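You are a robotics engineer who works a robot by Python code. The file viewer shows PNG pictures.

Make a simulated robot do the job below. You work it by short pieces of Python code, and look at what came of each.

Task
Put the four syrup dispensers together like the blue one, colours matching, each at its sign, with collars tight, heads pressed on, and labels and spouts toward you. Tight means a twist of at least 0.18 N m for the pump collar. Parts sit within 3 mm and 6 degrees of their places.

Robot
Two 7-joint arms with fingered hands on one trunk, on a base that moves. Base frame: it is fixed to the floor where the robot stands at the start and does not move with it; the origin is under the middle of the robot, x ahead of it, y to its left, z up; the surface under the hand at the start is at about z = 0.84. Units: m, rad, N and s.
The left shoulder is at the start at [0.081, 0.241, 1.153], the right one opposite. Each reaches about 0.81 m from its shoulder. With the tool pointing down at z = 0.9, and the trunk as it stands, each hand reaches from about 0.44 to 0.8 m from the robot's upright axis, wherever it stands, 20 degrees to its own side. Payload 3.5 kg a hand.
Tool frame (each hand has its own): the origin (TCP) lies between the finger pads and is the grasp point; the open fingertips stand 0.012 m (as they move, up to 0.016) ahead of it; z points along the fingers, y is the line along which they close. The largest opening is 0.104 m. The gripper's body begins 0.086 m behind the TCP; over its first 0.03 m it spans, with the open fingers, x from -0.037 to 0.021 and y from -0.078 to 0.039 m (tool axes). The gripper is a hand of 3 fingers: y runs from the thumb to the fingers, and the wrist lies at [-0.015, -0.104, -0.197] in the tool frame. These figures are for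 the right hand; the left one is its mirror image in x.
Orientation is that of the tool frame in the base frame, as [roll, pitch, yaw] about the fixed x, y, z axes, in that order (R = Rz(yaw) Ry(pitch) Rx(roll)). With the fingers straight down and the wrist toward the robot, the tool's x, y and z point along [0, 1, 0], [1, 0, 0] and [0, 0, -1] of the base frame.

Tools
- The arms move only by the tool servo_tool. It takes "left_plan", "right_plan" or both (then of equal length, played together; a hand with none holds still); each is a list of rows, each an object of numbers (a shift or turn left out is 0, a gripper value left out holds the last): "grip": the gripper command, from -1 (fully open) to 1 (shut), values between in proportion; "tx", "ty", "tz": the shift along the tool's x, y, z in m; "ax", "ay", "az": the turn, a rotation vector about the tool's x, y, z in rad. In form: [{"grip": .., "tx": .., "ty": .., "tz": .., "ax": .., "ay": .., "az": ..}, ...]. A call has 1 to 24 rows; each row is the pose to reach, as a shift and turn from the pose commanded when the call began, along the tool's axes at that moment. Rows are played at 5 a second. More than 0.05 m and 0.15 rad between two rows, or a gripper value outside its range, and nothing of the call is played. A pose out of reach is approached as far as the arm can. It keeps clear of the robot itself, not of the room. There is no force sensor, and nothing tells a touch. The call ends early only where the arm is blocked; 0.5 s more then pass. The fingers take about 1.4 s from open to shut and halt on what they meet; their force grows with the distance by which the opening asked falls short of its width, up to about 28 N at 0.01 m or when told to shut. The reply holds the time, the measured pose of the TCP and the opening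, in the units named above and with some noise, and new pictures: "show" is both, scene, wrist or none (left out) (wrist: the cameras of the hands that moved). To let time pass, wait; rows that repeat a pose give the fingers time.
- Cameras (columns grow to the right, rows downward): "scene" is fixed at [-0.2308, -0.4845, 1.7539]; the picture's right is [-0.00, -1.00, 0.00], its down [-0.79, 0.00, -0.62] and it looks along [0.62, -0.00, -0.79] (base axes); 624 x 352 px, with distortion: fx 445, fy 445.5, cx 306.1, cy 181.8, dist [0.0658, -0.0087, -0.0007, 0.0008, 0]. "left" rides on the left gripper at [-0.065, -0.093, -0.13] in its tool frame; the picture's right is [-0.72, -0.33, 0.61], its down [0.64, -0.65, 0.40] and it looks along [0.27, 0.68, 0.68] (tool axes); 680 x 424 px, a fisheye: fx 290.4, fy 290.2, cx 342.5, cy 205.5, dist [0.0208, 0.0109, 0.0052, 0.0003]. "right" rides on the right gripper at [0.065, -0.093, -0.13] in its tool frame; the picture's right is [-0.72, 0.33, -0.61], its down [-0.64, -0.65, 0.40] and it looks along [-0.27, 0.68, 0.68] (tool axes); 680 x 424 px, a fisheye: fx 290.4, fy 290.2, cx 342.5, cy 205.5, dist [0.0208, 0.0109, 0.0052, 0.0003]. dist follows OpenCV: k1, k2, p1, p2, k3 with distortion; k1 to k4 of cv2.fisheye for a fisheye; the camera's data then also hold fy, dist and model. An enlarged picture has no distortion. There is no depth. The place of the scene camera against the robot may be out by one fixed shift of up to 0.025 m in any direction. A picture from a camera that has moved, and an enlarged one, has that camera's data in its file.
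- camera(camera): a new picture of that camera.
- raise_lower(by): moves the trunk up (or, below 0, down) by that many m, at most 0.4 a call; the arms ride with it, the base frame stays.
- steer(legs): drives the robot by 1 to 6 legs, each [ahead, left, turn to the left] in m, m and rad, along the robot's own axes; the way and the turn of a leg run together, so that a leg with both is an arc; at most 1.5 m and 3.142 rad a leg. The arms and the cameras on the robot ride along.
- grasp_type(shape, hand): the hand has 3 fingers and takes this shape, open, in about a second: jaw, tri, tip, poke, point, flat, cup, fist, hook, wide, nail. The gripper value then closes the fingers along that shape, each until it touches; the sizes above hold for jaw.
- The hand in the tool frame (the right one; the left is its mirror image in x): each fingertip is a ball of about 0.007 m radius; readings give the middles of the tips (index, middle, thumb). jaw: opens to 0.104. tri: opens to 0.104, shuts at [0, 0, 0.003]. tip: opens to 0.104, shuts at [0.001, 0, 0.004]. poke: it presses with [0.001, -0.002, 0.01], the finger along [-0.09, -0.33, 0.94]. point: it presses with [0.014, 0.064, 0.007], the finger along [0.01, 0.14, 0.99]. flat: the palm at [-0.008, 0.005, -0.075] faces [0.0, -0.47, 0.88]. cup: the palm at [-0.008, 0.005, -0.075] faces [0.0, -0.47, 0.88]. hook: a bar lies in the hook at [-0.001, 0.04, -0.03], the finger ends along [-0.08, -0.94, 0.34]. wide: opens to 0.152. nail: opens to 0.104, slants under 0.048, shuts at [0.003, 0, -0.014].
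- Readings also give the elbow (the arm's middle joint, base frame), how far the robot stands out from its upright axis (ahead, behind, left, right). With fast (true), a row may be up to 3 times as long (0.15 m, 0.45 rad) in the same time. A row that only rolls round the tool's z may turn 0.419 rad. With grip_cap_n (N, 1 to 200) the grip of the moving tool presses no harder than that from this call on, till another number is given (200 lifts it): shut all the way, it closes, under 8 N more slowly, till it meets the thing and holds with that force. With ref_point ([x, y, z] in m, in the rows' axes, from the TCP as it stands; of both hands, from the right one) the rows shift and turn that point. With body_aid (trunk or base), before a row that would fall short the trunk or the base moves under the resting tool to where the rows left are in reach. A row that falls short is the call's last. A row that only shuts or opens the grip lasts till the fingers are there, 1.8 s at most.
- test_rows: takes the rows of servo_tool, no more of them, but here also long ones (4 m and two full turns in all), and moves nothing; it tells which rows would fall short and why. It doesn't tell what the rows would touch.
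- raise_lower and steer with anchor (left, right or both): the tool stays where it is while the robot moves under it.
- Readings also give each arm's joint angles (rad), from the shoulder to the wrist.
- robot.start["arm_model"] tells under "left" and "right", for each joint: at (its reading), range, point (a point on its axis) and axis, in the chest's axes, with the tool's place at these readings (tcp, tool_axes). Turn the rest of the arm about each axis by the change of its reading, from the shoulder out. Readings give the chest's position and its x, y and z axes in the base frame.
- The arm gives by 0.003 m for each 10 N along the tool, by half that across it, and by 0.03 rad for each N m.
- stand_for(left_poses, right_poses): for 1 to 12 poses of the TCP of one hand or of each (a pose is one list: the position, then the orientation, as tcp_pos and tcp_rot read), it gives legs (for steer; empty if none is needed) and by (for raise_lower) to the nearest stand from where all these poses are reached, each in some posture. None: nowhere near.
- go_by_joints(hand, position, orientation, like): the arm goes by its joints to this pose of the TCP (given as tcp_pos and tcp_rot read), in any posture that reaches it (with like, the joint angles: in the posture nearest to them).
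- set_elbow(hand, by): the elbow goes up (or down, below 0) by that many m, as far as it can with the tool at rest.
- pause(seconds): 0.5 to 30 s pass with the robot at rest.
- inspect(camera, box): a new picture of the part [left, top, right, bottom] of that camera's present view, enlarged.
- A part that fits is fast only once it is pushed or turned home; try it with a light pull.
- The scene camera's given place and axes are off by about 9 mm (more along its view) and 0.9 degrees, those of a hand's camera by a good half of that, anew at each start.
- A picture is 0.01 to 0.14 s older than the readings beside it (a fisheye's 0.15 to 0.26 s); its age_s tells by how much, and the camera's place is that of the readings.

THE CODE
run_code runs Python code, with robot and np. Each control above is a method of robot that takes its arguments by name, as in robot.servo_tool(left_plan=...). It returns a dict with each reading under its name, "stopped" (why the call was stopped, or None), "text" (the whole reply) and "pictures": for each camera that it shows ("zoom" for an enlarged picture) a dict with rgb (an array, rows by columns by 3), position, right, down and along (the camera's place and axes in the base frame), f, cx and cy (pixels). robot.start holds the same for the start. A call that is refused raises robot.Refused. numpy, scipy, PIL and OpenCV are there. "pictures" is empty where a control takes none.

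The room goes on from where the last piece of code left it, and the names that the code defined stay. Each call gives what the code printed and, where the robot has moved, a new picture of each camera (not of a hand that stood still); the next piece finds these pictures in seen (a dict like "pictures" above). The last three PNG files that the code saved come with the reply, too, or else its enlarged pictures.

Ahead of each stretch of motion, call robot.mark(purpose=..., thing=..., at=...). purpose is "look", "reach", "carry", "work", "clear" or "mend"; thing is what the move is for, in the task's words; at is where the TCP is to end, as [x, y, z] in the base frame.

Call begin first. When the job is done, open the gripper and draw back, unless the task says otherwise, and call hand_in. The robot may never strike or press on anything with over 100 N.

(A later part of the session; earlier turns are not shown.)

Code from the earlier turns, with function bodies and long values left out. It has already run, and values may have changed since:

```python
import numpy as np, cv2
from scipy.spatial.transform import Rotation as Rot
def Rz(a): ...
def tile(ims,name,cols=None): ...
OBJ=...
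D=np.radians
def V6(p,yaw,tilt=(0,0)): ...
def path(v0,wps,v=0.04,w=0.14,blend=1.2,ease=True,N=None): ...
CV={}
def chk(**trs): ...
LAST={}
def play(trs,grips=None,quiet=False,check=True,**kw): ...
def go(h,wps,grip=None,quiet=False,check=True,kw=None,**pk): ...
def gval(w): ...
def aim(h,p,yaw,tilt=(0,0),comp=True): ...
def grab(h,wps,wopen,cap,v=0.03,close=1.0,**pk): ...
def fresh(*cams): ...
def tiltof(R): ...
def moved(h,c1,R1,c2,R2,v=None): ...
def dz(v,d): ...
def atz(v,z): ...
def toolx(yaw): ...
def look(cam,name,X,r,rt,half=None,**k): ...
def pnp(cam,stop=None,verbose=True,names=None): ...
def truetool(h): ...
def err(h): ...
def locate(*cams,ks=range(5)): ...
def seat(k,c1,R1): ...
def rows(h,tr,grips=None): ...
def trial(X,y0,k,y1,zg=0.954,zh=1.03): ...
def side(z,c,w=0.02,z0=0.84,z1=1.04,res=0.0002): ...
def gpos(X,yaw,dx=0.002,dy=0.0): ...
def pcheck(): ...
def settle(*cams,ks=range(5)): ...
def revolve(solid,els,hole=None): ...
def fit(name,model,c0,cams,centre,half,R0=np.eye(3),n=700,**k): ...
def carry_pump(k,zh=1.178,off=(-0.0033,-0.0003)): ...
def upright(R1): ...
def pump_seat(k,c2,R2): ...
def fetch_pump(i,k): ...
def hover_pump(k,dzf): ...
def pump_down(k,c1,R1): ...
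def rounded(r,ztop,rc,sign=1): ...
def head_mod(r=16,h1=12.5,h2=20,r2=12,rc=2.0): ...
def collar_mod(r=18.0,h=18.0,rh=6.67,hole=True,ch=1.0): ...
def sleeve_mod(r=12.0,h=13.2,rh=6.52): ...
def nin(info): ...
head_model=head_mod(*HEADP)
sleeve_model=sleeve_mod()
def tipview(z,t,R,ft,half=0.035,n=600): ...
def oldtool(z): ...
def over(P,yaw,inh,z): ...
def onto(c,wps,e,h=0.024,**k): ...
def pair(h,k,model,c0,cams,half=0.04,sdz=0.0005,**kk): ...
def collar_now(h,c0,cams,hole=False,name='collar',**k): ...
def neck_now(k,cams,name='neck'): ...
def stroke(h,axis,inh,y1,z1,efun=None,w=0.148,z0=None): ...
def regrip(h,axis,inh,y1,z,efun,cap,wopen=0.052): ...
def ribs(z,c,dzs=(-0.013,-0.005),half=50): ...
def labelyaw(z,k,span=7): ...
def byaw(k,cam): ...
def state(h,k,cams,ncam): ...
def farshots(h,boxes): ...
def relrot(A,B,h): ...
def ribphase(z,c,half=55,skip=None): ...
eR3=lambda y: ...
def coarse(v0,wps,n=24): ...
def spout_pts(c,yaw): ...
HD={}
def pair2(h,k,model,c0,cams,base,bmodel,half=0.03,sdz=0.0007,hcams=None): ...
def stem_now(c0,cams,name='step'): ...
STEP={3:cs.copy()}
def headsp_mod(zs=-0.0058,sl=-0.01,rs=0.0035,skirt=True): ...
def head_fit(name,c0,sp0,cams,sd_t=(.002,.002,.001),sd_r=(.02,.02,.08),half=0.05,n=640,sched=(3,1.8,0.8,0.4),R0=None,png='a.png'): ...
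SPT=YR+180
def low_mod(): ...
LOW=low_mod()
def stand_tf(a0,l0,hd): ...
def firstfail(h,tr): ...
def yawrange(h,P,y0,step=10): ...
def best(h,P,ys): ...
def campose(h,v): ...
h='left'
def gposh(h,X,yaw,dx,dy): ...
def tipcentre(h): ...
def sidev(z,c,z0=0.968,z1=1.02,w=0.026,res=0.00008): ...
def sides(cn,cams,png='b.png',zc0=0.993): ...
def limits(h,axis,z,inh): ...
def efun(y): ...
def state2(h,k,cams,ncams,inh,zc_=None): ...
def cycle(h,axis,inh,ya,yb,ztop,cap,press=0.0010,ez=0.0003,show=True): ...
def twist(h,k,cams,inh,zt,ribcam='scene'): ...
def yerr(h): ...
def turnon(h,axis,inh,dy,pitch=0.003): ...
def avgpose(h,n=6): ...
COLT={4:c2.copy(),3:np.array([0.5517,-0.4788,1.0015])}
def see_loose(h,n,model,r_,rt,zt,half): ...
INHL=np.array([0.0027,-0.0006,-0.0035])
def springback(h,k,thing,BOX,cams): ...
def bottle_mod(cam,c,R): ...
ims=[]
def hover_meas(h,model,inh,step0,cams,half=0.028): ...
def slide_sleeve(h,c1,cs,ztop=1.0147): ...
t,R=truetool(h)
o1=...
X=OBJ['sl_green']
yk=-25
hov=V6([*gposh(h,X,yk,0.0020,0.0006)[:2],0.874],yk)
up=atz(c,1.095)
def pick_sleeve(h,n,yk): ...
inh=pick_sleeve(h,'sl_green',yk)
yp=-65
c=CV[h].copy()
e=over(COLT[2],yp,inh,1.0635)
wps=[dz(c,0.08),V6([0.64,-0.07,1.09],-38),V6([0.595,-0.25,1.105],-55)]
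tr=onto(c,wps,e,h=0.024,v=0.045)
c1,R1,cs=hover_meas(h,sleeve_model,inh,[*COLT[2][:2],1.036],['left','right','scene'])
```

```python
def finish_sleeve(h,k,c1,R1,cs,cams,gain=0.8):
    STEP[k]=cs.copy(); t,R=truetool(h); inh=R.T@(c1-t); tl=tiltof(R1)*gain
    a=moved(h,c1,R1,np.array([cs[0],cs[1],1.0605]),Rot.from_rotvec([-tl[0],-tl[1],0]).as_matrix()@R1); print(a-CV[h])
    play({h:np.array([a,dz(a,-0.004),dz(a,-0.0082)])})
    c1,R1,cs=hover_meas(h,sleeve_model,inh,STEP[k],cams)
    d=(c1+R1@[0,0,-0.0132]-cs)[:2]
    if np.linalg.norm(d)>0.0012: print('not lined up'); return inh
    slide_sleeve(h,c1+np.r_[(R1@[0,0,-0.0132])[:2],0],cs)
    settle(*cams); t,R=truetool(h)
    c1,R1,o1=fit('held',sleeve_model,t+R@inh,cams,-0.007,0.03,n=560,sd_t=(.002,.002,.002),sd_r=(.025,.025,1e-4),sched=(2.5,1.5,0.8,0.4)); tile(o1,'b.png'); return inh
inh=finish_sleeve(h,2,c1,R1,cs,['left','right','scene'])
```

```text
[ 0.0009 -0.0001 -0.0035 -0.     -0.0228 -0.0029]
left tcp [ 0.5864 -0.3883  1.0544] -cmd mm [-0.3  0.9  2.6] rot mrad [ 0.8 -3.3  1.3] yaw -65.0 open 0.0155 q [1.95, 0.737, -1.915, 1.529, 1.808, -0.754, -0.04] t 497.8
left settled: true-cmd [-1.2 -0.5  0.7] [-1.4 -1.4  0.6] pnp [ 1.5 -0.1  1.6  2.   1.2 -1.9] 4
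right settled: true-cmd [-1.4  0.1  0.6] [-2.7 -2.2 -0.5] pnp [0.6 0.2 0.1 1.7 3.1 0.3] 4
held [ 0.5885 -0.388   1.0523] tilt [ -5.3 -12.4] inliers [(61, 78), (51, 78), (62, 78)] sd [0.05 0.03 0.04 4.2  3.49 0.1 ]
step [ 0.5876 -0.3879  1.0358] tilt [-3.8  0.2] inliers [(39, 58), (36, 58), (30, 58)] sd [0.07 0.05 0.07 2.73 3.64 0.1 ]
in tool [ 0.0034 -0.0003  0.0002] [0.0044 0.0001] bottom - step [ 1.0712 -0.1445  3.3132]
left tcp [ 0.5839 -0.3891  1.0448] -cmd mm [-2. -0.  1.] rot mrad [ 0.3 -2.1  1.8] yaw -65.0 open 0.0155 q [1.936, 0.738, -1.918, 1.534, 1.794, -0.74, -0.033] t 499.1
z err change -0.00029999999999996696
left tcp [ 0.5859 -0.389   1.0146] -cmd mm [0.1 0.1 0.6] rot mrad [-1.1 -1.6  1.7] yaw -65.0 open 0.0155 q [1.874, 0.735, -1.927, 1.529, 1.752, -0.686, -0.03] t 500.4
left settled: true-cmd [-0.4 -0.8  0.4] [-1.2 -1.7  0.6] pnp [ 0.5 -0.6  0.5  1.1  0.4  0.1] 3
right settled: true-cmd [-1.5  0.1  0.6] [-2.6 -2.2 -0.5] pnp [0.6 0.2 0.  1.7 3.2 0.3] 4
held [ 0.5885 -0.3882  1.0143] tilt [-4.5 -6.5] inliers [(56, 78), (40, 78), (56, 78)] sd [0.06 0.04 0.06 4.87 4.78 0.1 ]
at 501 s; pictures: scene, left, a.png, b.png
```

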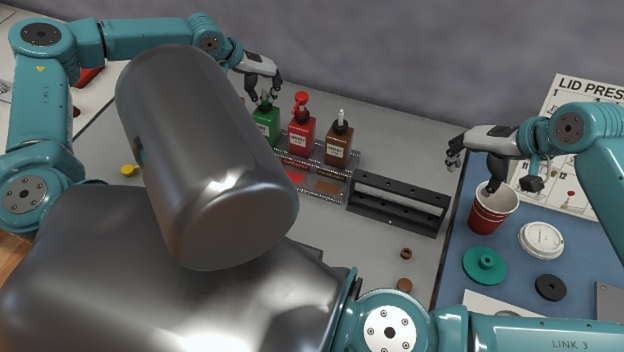

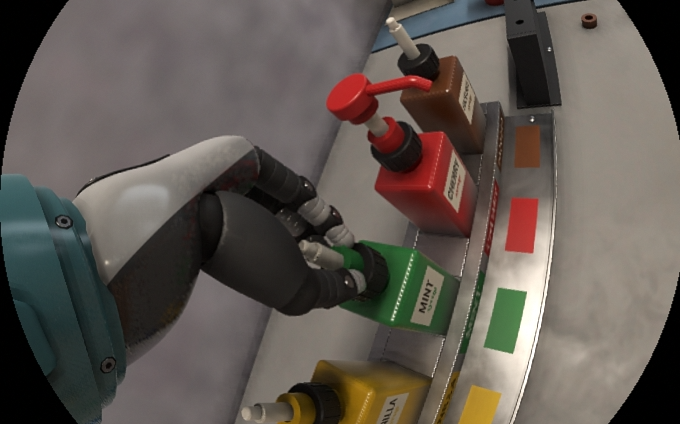

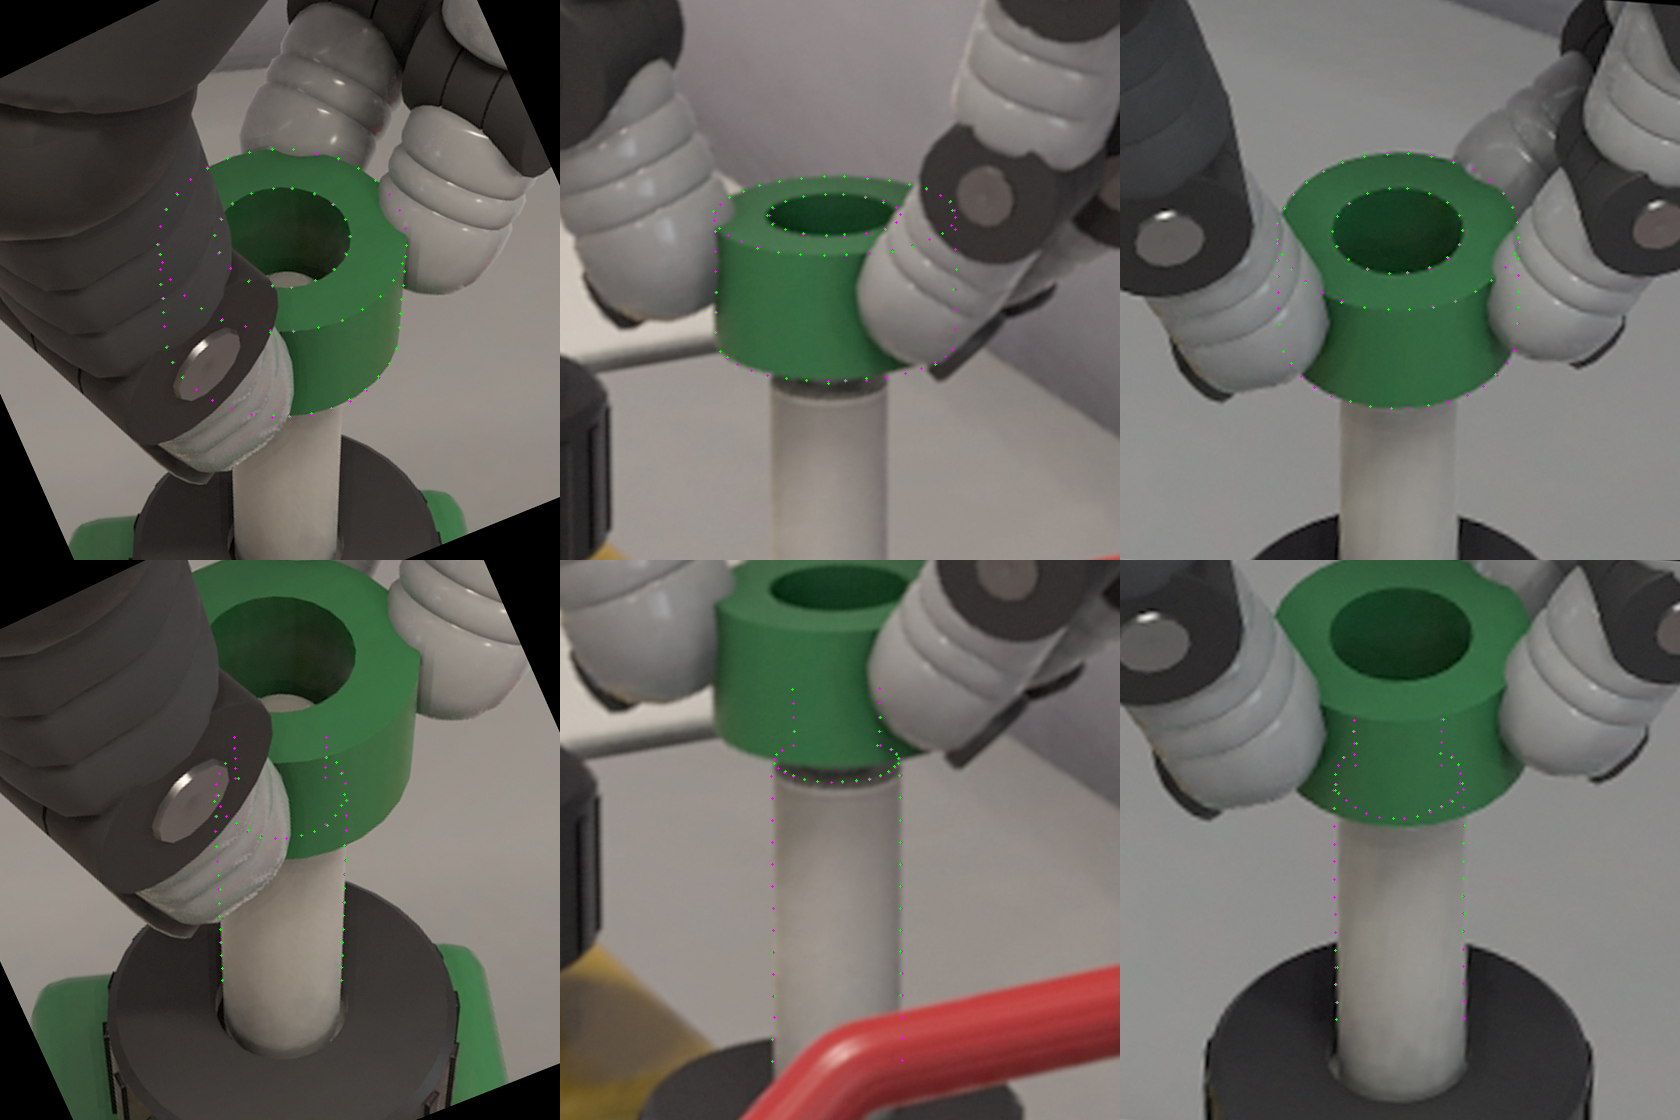

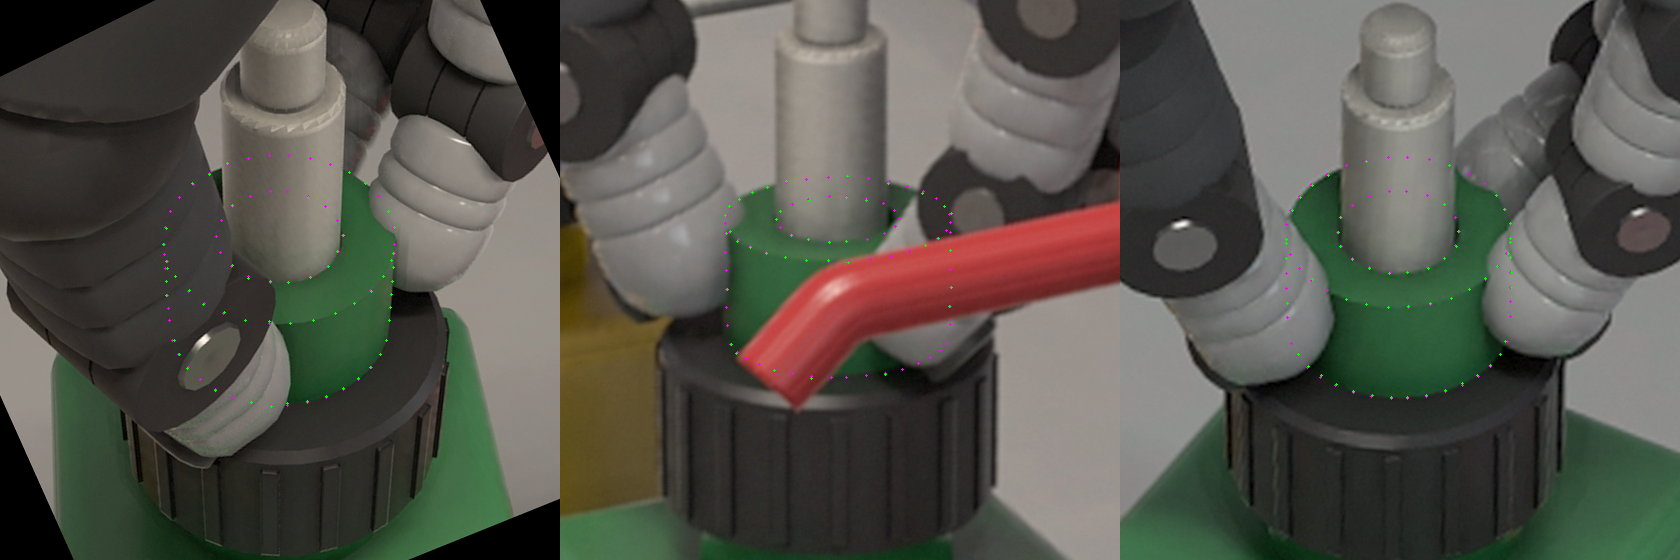

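```python
n='green'; k=2; X=HD[n][0]; sp0=HD[n][1]; yk=sp0-90; dyh=SPT-0.9-sp0; print(yk,yk+dyh)
c=CV[h].copy(); hov=V6([*gposh(h,X,yk,0.0022,0.0008)[:2],0.884],yk); hov[:2]-=[-0.0015,0.0005]
up=atz(c,1.092); up[4:]=0
wps=[up,V6([0.565,-0.22,1.105],-66),V6([0.59,-0.065,1.06],yk),atz(hov,0.95),hov]
e=over(STEP[k],yk+dyh,INHL,1.0675)
w2=[atz(hov,0.856),atz(hov,0.96),V6([0.565,-0.10,1.09],yk+dyh*0.4),V6([0.56,-0.28,1.11],yk+dyh*0.85),atz(e,1.09),atz(e,1.045)]
print(chk(left=coarse(c,wps+w2)))
tr=path(c,wps,v=0.044,blend=0.9); print(np.round(np.c_[tr[:,:3],np.degrees(tr[:,3])],3))
robot.mark(purpose='clear',thing='green sleeve',at=[float(x) for x in up[:3]])
play({h:np.array([c])},{h:gval(0.044)})
robot.mark(purpose='reach',thing='green head',at=[float(X[0]),float(X[1]),0.858])
play({h:tr},{h:[gval(0.044)]*4+[gval(0.054)]})
settle('left','right','scene')
c1,R1,ov=fit(n,head_model,X,['left'],-0.008,0.032,n=600,sd_t=(.003,.003,.0002),sd_r=(1e-4,1e-4,1e-4),sched=(2.5,1.5,0.8,0.4)); tile(ov,'a.png')
t,R=truetool(h); print(R.T@(c1-t),c1-X)
```

```text
-66.6180439039432 67.8238898066052
(True, 'every row is in reach')
[[  0.586  -0.389   1.033 -65.   ]
 [  0.586  -0.387   1.069 -65.014]
 [  0.582  -0.356   1.094 -65.198]
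 [  0.577  -0.314   1.098 -65.447]
 [  0.571  -0.271   1.101 -65.696]
 [  0.568  -0.229   1.102 -65.936]
 [  0.57   -0.187   1.095 -66.131]
 [  0.577  -0.147   1.084 -66.292]
 [  0.583  -0.106   1.072 -66.453]
 [  0.59   -0.071   1.05  -66.587]
 [  0.597  -0.059   1.011 -66.618]
 [  0.603  -0.054   0.969 -66.618]
 [  0.606  -0.051   0.927 -66.618]
 [  0.606  -0.051   0.897 -66.618]
 [  0.606  -0.051   0.884 -66.618]]
left tcp [ 0.586  -0.3889  1.0147] -cmd mm [0.1 0.2 0.6] rot mrad [-0.7 -2.2  1.5] yaw -65.0 open 0.0424 q [1.874, 0.735, -1.927, 1.529, 1.752, -0.686, -0.03] t 502.4
left tcp [ 0.6055 -0.0502  0.8841] -cmd mm [-0.6  0.7  0.1] rot mrad [-0.9 -0.8  5.8] yaw -66.6 open 0.052 q [1.557, 1.265, -1.941, 1.176, 2.449, -0.817, -1.339] t 505.8
left settled: true-cmd [-1.1 -0.2  1.2] [-2.1 -0.1  4.3] pnp [-0.1 -0.5 -0.5  2.1  1.3 -0.7] 3
right settled: true-cmd [-1.4  0.1  0.6] [-2.6 -2.2 -0.5] pnp [0.6 0.2 0.  1.7 3.1 0.4] 4
green [ 0.6059 -0.0489  0.8607] tilt [0. 0.] inliers [(58, 64)] sd [0.11 0.08 0.17 0.1  0.1  0.1 ]
[ 0.0018 -0.0016  0.0244] [-0.0003 -0.0002 -0.    ]
at 506 s; pictures: scene, left, a.png
```

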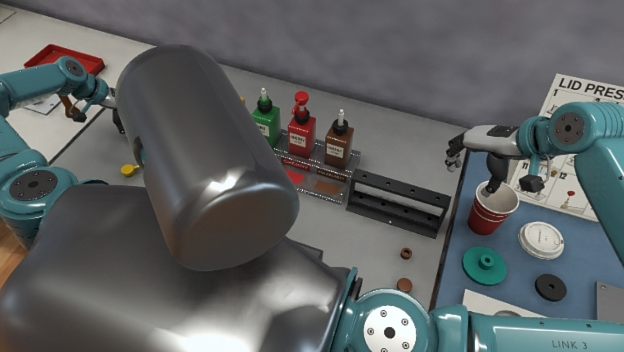

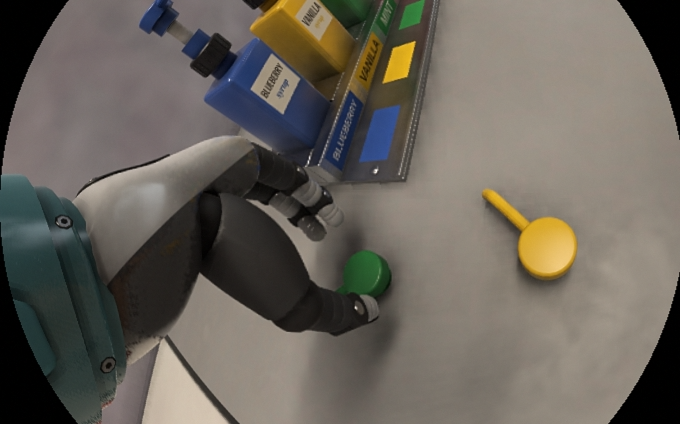

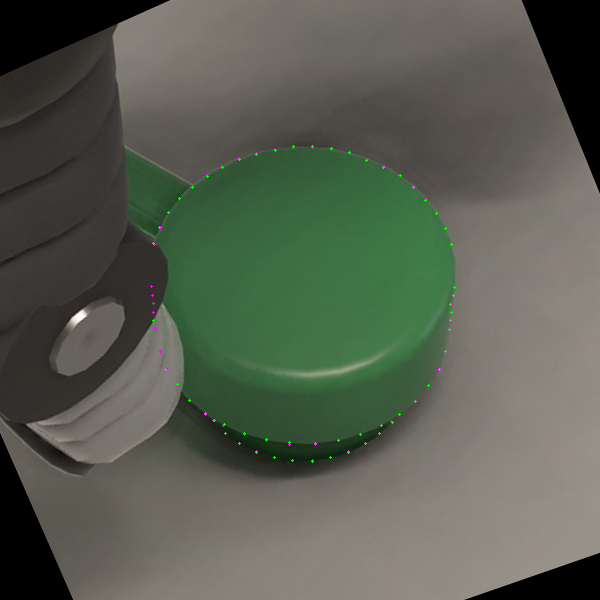

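```python
def grip_head(h,c1,yk,cap=18):
    g=aim(h,[*gposh(h,c1,yk,0.0018,0.0006)[:2],0.8578],yk); g[4:]=0
    grab(h,[g],0.048,cap); tc,rr=tipcentre(h); print(tc,rr,LAST[h+'_fingertips'])
    fresh(h); t,R=truetool(h)
    c1,R1,ov=fit('held',head_model,[*(t+R@[*tc,0])[:2],0.861],[h],-0.008,0.032,n=600,sd_t=(.003,.003,.0005),sd_r=(.02,.02,1e-4),sched=(2.5,1.5,0.8,0.4)); tile(ov,'c.png')
    inh=R.T@(c1-t); print(inh); return inh
inh=grip_head(h,c1,yk)
yp=yk+dyh; c=CV[h].copy(); e=over(STEP[k],yp,inh,1.0680); e[:2]-=[-0.0015,-0.0003]
wps=[dz(c,0.07),V6([0.575,-0.075,1.085],yk+dyh*0.35),V6([0.56,-0.27,1.115],yk+dyh*0.85)]
tr=onto(c,wps,e,h=0.026,v=0.044,w=0.147); print(chk(left=tr)); print(np.round(np.c_[tr[:,:3],np.degrees(tr[:,3])+90],3))
```

```text
left tcp [ 0.6048 -0.0508  0.8583] -cmd mm [-0.8 -0.9  1.7] rot mrad [-1.8 -1.4  1.8] yaw -66.9 open 0.0211 q [1.454, 1.22, -1.906, 1.107, 2.519, -0.794, -1.429] t 509.3
[ 0.0045 -0.001 ] 0.0209457096177554 [[-0.0064, 0.0169, 0.0039], [0.0111, 0.0189, 0.0045], [0.0003, -0.0215, 0.0022]]
held [ 0.6069 -0.0488  0.8611] tilt [4.3 3.1] inliers [(53, 66)] sd [ 0.18  0.15  0.27 10.9   7.73  0.1 ]
[ 0.0027 -0.001  -0.0028]
(True, 'every row is in reach')
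[[  0.606  -0.05    0.876  23.137]
 [  0.605  -0.051   0.911  24.644]
 [  0.601  -0.054   0.952  30.968]
 [  0.595  -0.058   0.98   39.046]
 [  0.59   -0.063   1.007  47.124]
 [  0.585  -0.067   1.034  55.201]
 [  0.58   -0.072   1.06   63.279]
 [  0.576  -0.083   1.079  71.356]
 [  0.573  -0.101   1.089  79.434]
 [  0.571  -0.125   1.093  87.512]
 [  0.569  -0.148   1.096  95.589]
 [  0.568  -0.171   1.1   103.667]
 [  0.566  -0.195   1.103 111.745]
 [  0.564  -0.218   1.107 119.822]
 [  0.562  -0.242   1.111 127.9  ]
 [  0.563  -0.27    1.112 135.978]
 [  0.57   -0.308   1.108 143.989]
 [  0.581  -0.348   1.101 150.958]
 [  0.589  -0.376   1.096 155.764]
 [  0.592  -0.388   1.094 157.824]
 [  0.592  -0.388   1.084 157.824]
 [  0.592  -0.388   1.074 157.824]
 [  0.592  -0.388   1.068 157.824]]
at 509 s; pictures: scene, left, c.png
```

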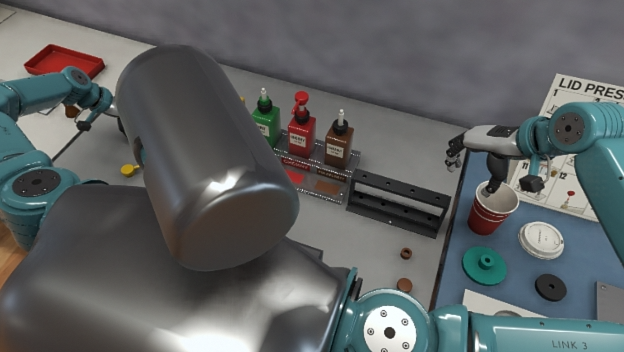

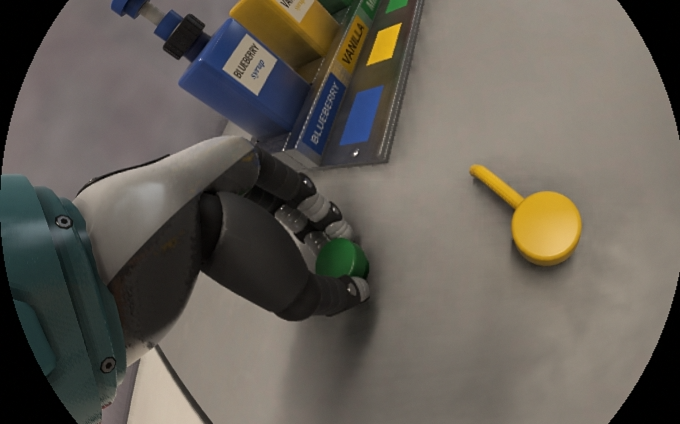

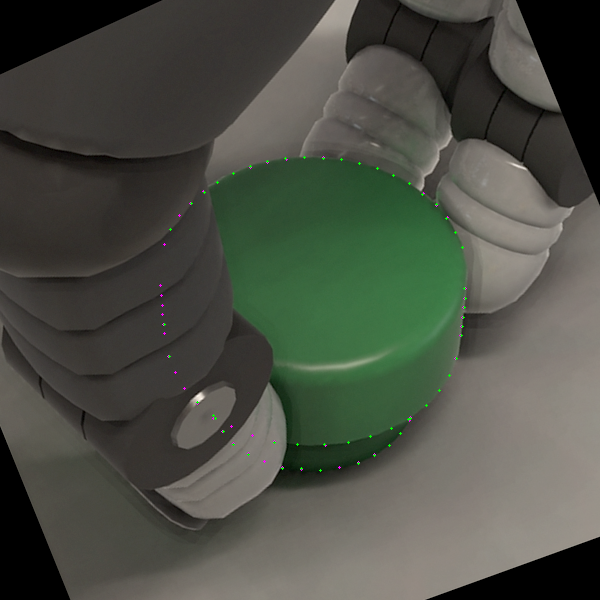

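```python
robot.mark(purpose='carry',thing='green head onto the green pump stem',at=[float(e[0]),float(e[1]),1.055])
play({h:tr})
def head_meas(h,k,inh,cams,sp=None,stem=True,z=None):
    settle(*cams); t,R=truetool(h); tc,_=tipcentre(h); c0=t+R@[(inh[0]+tc[0])/2,(inh[1]+tc[1])/2,inh[2]]
    if z: c0[2]=z
    c1,R1,sp=head_fit('held',c0,sp or SPT-0.9,cams,png='b.png',sd_t=(.002,.002,.0015),sd_r=(.03,.03,.08)); cs=STEP[k]
    if stem: cs,Rs,o2=stem_now(STEP[k],cams); tile(o2,'a.png')
    print('in tool',R.T@(c1-t),tc,'bottom - step',(c1+R1@[0,0,-0.021]-cs)*1e3,LAST[h+'_opening']); return c1,R1,sp,cs
c1,R1,sp,cs=head_meas(h,k,inh+[0,0,0.001],['left','right','scene'])
```

```text
left tcp [ 0.5918 -0.3875  1.0685] -cmd mm [-0.6  0.3  0.5] rot mrad [ 5.5  1.  -1.8] yaw 67.8 open 0.0205 q [1.976, 0.086, -2.04, 0.956, 1.587, -1.84, 2.278] t 514.3
left settled: true-cmd [-0.5  0.4  0.6] [ 5.3  0.6 -1.8] pnp [0. 0. 0. 0. 0. 0.] 0
right settled: true-cmd [-1.4  0.1  0.6] [-2.5 -2.  -0.6] pnp [0.6 0.2 0.  1.7 3.1 0.3] 4
held [ 0.5885 -0.3872  1.071 ] spout 156.9 tilt [-10.6  51.7] inliers [(34, 86), (72, 98), (72, 94)] sd [0.06 0.06 0.04 3.71 2.6  2.85]
step [ 0.5881 -0.3878  1.0356] tilt [ 0.  -1.6] inliers [(42, 58), (28, 58), (36, 58)] sd [0.05 0.05 0.06 3.39 3.34 0.1 ]
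in tool [ 0.0032 -0.001  -0.0024] [ 0.0048 -0.0011] bottom - step [-0.7122  0.3926 14.3923] 0.0205
at 515 s; pictures: scene, left, b.png, a.png
```

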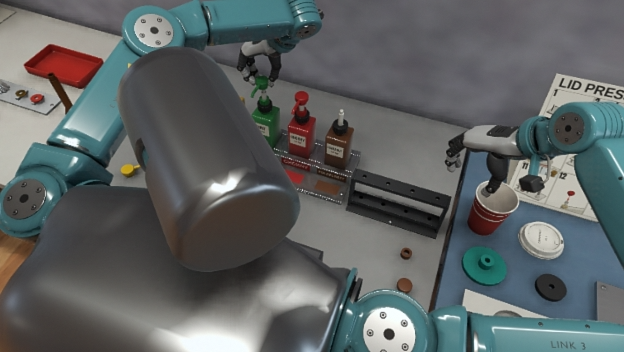

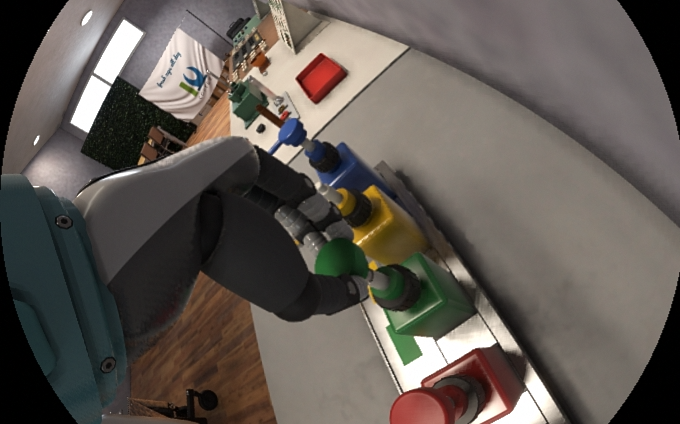

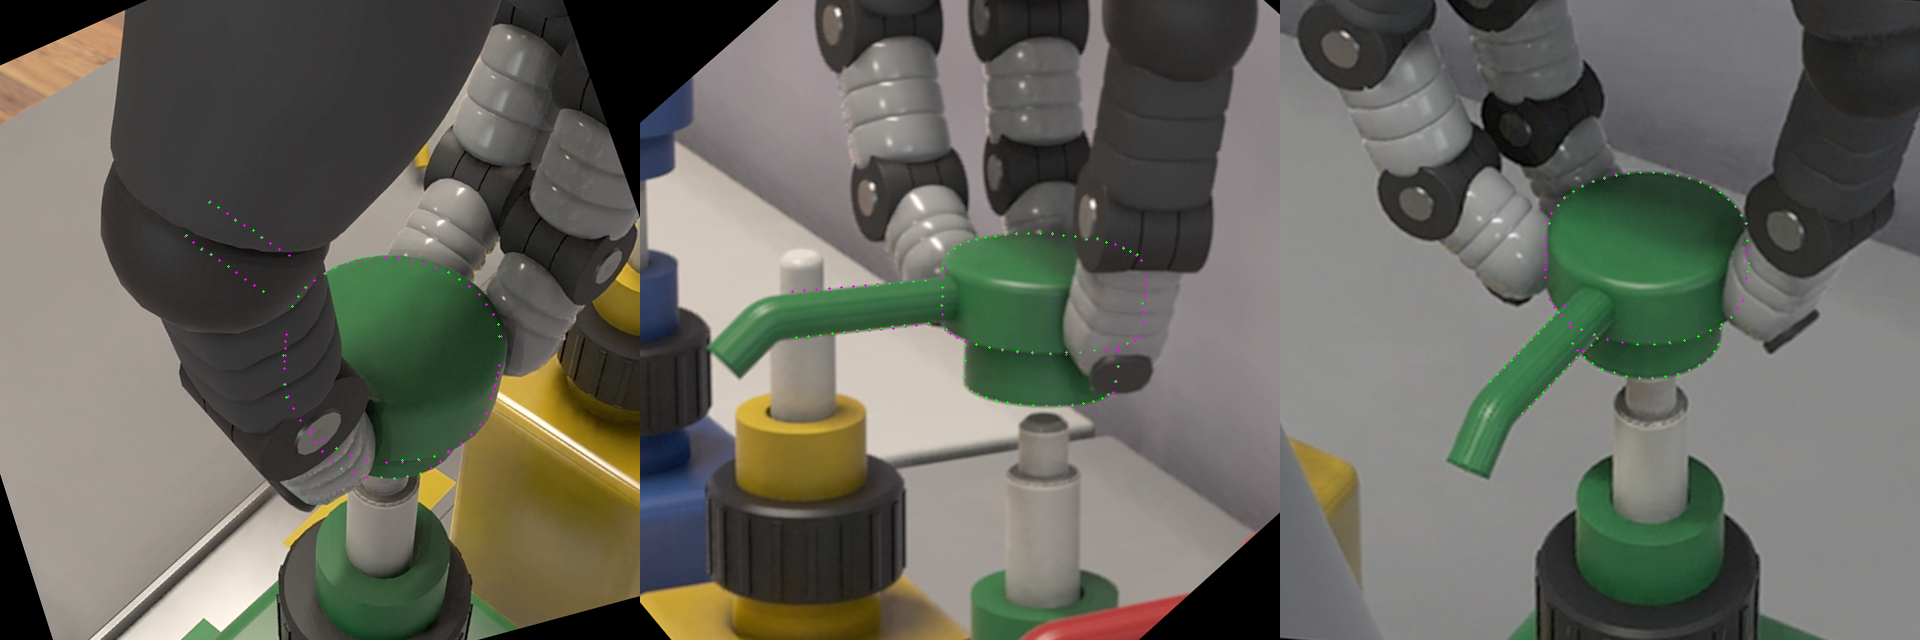

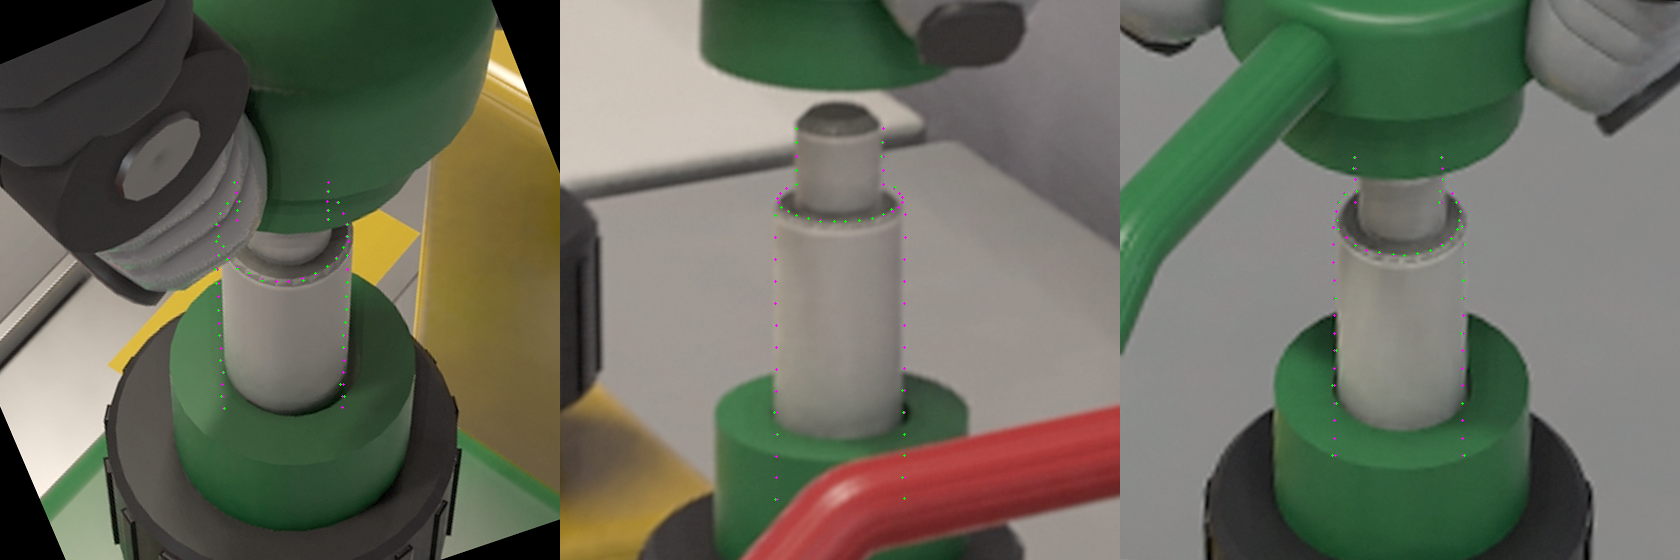

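```python
def seat_head(h,k,c1,R1,cs,cams,spt):
    STEP[k]=cs.copy(); t,R=truetool(h); inh=R.T@(c1-t)
    a=moved(h,c1,R1,np.array([cs[0],cs[1],1.0672]),Rz(D(spt))); print(a-CV[h])
    play({h:np.array([(a+CV[h])/2,a])})
    c1,R1,sp,cs=head_meas(h,k,inh,cams,spt); d=(cs-c1-R1@[0,0,-0.021])[:2]
    if np.linalg.norm(d)>0.002 or np.linalg.norm(tiltof(R1))>0.03: print('not lined up'); return c1,R1,inh
    a=CV[h].copy(); a[:2]+=d*0.8; drop=c1[2]-1.059
    play({h:np.array([dz(a,-0.0005),dz(a,-drop*0.35),dz(a,-drop*0.7),dz(a,-drop)])})
    c1,R1,sp,cs=head_meas(h,k,inh,cams,spt,stem=False); return c1,R1,inh
c1,R1,inh=seat_head(h,k,c1,R1,cs,['left','right','scene'],SPT-0.9)
```

```text
[-0.0003 -0.0005 -0.0036  0.0156  0.0114 -0.0516]
left tcp [ 0.5905 -0.3885  1.0653] -cmd mm [-1.7 -0.2  0.9] rot mrad [3.5 3.8 1. ] yaw 68.7 open 0.0205 q [1.976, 0.084, -2.049, 0.993, 1.567, -1.834, 2.347] t 515.6
left settled: true-cmd [-1.7 -0.   1. ] [3.  4.5 1. ] pnp [0. 0. 0. 0. 0. 0.] 0
right settled: true-cmd [-1.4  0.1  0.6] [-2.6 -2.1 -0.5] pnp [0.6 0.2 0.  1.7 3.1 0.3] 4
held [ 0.5881 -0.3888  1.0674] spout 159.2 tilt [0.  3.5] inliers [(50, 86), (70, 98), (72, 94)] sd [0.06 0.06 0.04 3.75 2.52 2.56]
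step [ 0.5878 -0.3878  1.0358] tilt [ 0.6 -0.1] inliers [(33, 58), (41, 58), (27, 58)] sd [0.05 0.05 0.07 3.43 3.33 0.1 ]
in tool [ 0.0018 -0.0012 -0.0022] [ 0.0031 -0.0014] bottom - step [ 0.2377 -0.9944 10.6743] 0.0206
left tcp [ 0.5906 -0.3873  1.057 ] -cmd mm [-1.3  0.2  1.1] rot mrad [4.4 5.2 0.2] yaw 68.7 open 0.0206 q [1.963, 0.089, -2.049, 1.007, 1.562, -1.826, 2.361] t 517.3
left settled: true-cmd [-1.4  0.2  1.1] [4.3 5.5 0.2] pnp [0. 0. 0. 0. 0. 0.] 0
right settled: true-cmd [-1.4  0.1  0.6] [-2.6 -2.1 -0.5] pnp [0.6 0.2 0.  1.7 3.1 0.3] 4
held [ 0.5879 -0.3877  1.0594] spout 159.8 tilt [3.  7.4] inliers [(43, 86), (67, 98), (75, 94)] sd [0.06 0.06 0.04 4.21 2.93 2.6 ]
in tool [ 0.0023 -0.0013 -0.0025] [ 0.0031 -0.0014] bottom - step [-0.424   0.1331  2.7783] 0.0206
at 518 s; pictures: scene, left, a.png, b.png
```

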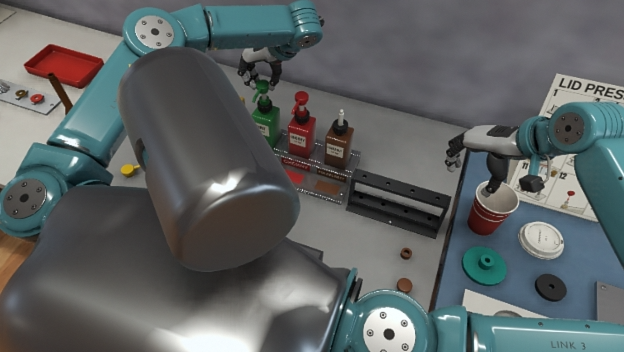

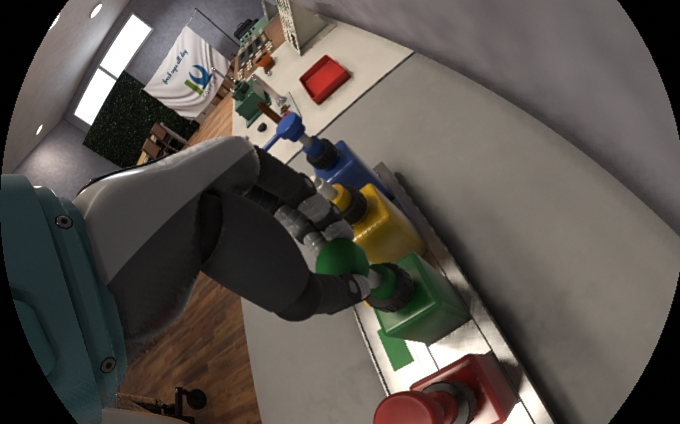

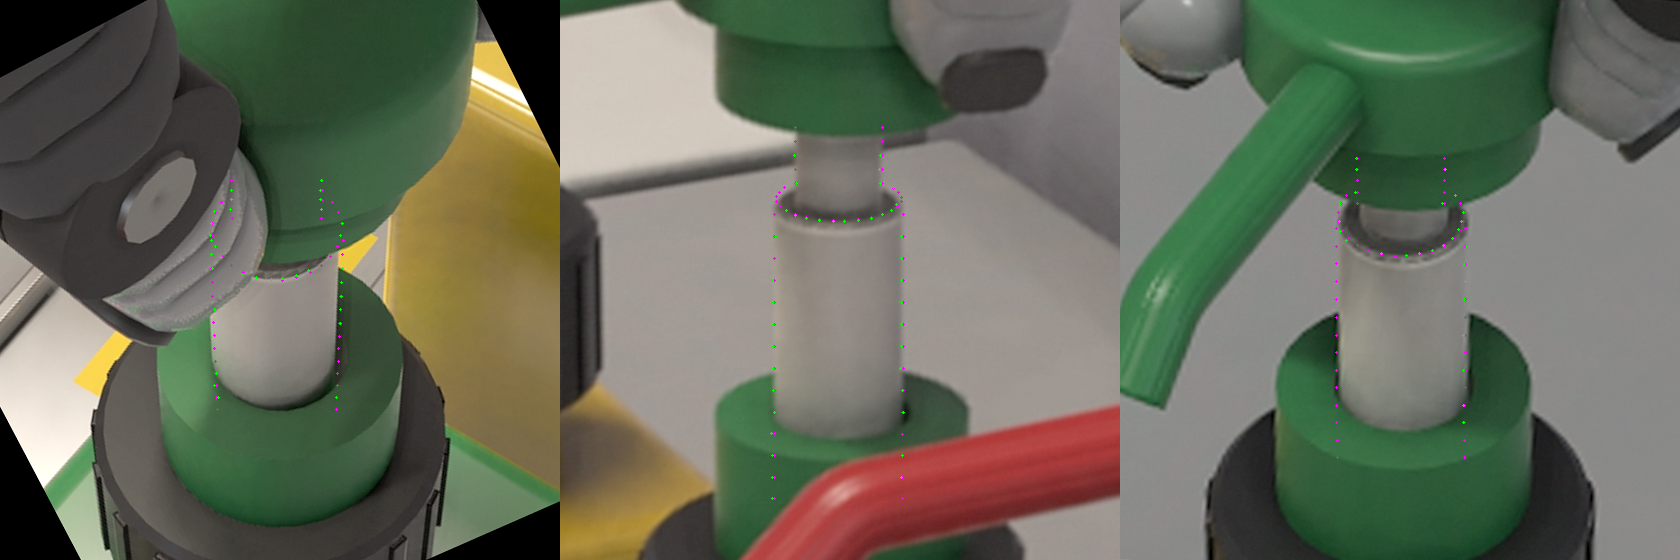

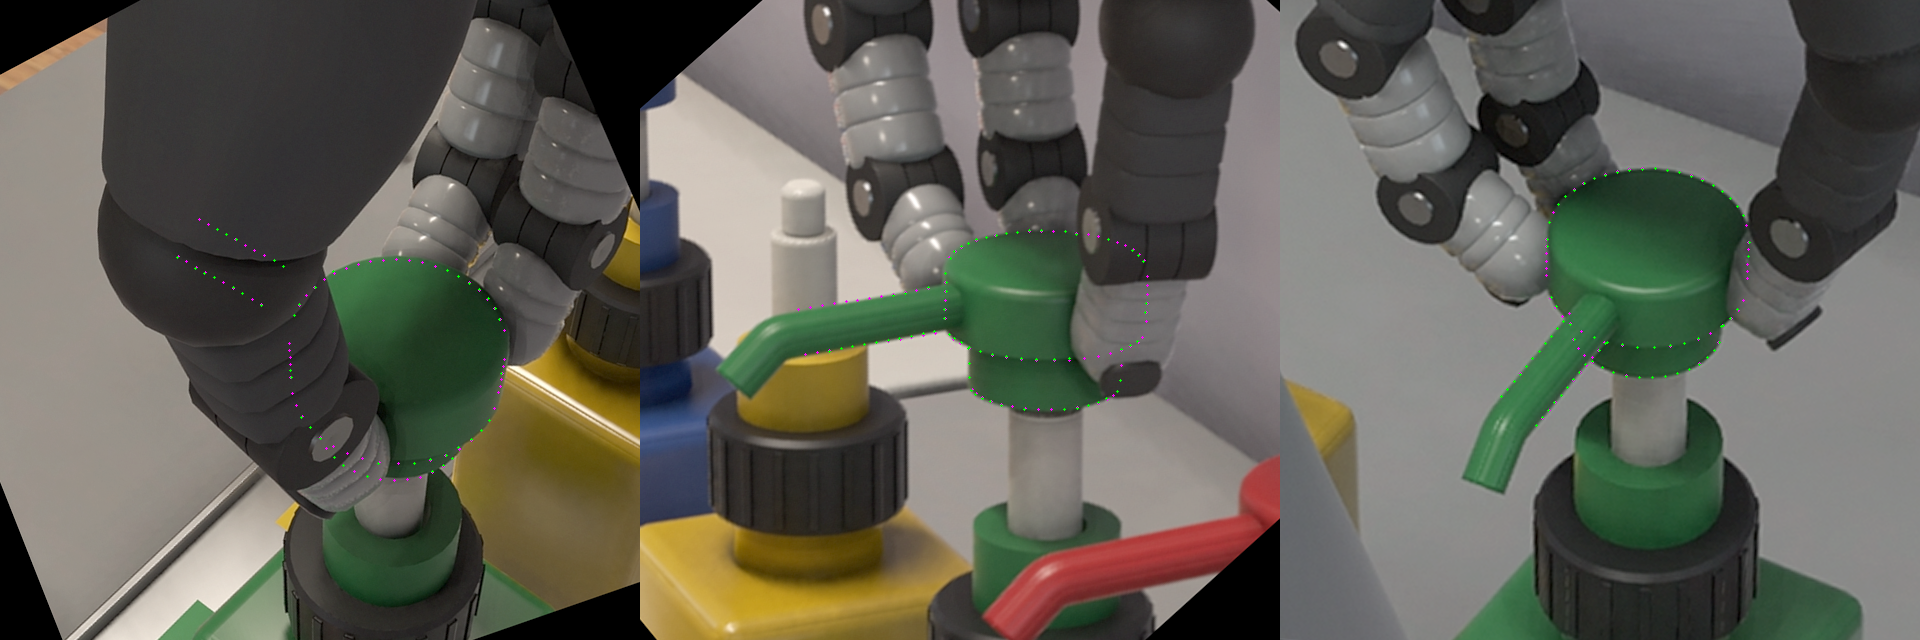

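```python
def press_pull(h,k,c1,sp,spt,inh,cams,name,press=0.0062):
    a=moved(h,c1,np.eye(3),np.array([STEP[k][0],STEP[k][1],c1[2]]),Rz(D((spt-sp)*0.8))); gap=c1[2]-1.0568; home=dz(a,-gap)
    robot.mark(purpose='work',thing='press the %s head home'%name,at=[float(x) for x in home[:3]])
    play({h:np.array([a,home,dz(home,-press*0.4),dz(home,-press*0.75),dz(home,-press)])})
    c1,R1,sp,_=head_meas(h,k,inh,cams,spt,stem=False,z=1.0568)
    if c1[2]>1.0578: print('NOT HOME'); return None
    t,R=truetool(h); z0=t[2]-0.0008
    robot.mark(purpose='work',thing='light pull on the %s head'%name,at=[float(a[0]),float(a[1]),float(z0+0.003)])
    play({h:np.array([atz(a,z0-0.002),atz(a,z0+0.001),atz(a,z0+0.003)])})
    c1,R1,sp,_=head_meas(h,k,inh,cams,spt,stem=False,z=1.0588)
    c2,R2,ov=fit('low',LOW,[c1[0],c1[1],1.0025],cams,0.004,0.04,n=600,sd_t=(.002,.002,.002),sd_r=(.01,.01,1e-4),sched=(2.5,1.5,0.8,0.4)); tile(ov,'a.png'); print('head-collar',(c1-c2)*1e3)
    return c1,c2
res=press_pull(h,k,c1,159.6,SPT-0.9,inh,['left','right','scene'],'green')
```

```text
left tcp [ 0.5912 -0.3867  1.054 ] -cmd mm [-1.   0.9  6.8] rot mrad [ 1.  -4.9  0.6] yaw 67.3 open 0.0209 q [1.96, 0.099, -2.049, 1.033, 1.543, -1.806, 2.363] t 519.5
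left settled: true-cmd [-1.   1.   6.8] [ 0.6 -3.   1. ] pnp [0. 0. 0. 0. 0. 0.] 0
right settled: true-cmd [-1.7 -0.   0.7] [-2.2 -1.6 -0.2] pnp [-0.2 -0.2 -0.   1.2 -1.5 -0. ] 4
held [ 0.5882 -0.3882  1.0566] spout 158.1 tilt [-12.1   6.7] inliers [(41, 86), (64, 98), (80, 94)] sd [0.05 0.05 0.04 3.53 2.68 2.51]
in tool [ 0.0021 -0.0025 -0.0028] [ 0.0042 -0.0016] bottom - step [-0.0769 -0.6064 -0.0543] 0.0209
left tcp [ 0.5912 -0.3894  1.0564] -cmd mm [-1.1 -1.7  0.2] rot mrad [ 2.4  4.4 -1.3] yaw 67.3 open 0.0209 q [1.963, 0.098, -2.044, 1.026, 1.546, -1.815, 2.353] t 521.0
left settled: true-cmd [-0.9 -1.7  0.5] [ 2.3  3.4 -1. ] pnp [0. 0. 0. 0. 0. 0.] 0
right settled: true-cmd [-1.   0.1  0.6] [-2.7 -2.2 -0.2] pnp [-0.1  0.  -0.2  2.4 -0.9  1.1] 4
held [ 0.5883 -0.3888  1.0585] spout 158.3 tilt [-2.8  4.9] inliers [(58, 86), (66, 98), (82, 94)] sd [0.05 0.05 0.04 3.39 2.76 2.5 ]
in tool [ 0.003  -0.0006 -0.002 ] [ 0.0042 -0.0016] bottom - step [ 0.054  -1.0717  1.8457] 0.0209
low [ 0.5883 -0.3885  1.003 ] tilt [11.4 20.9] inliers [(68, 90), (55, 90), (72, 90)] sd [0.04 0.03 0.05 2.41 2.5  0.1 ]
head-collar [-0.0069 -0.3006 55.4992]
at 521 s; pictures: scene, b.png, a.png
```

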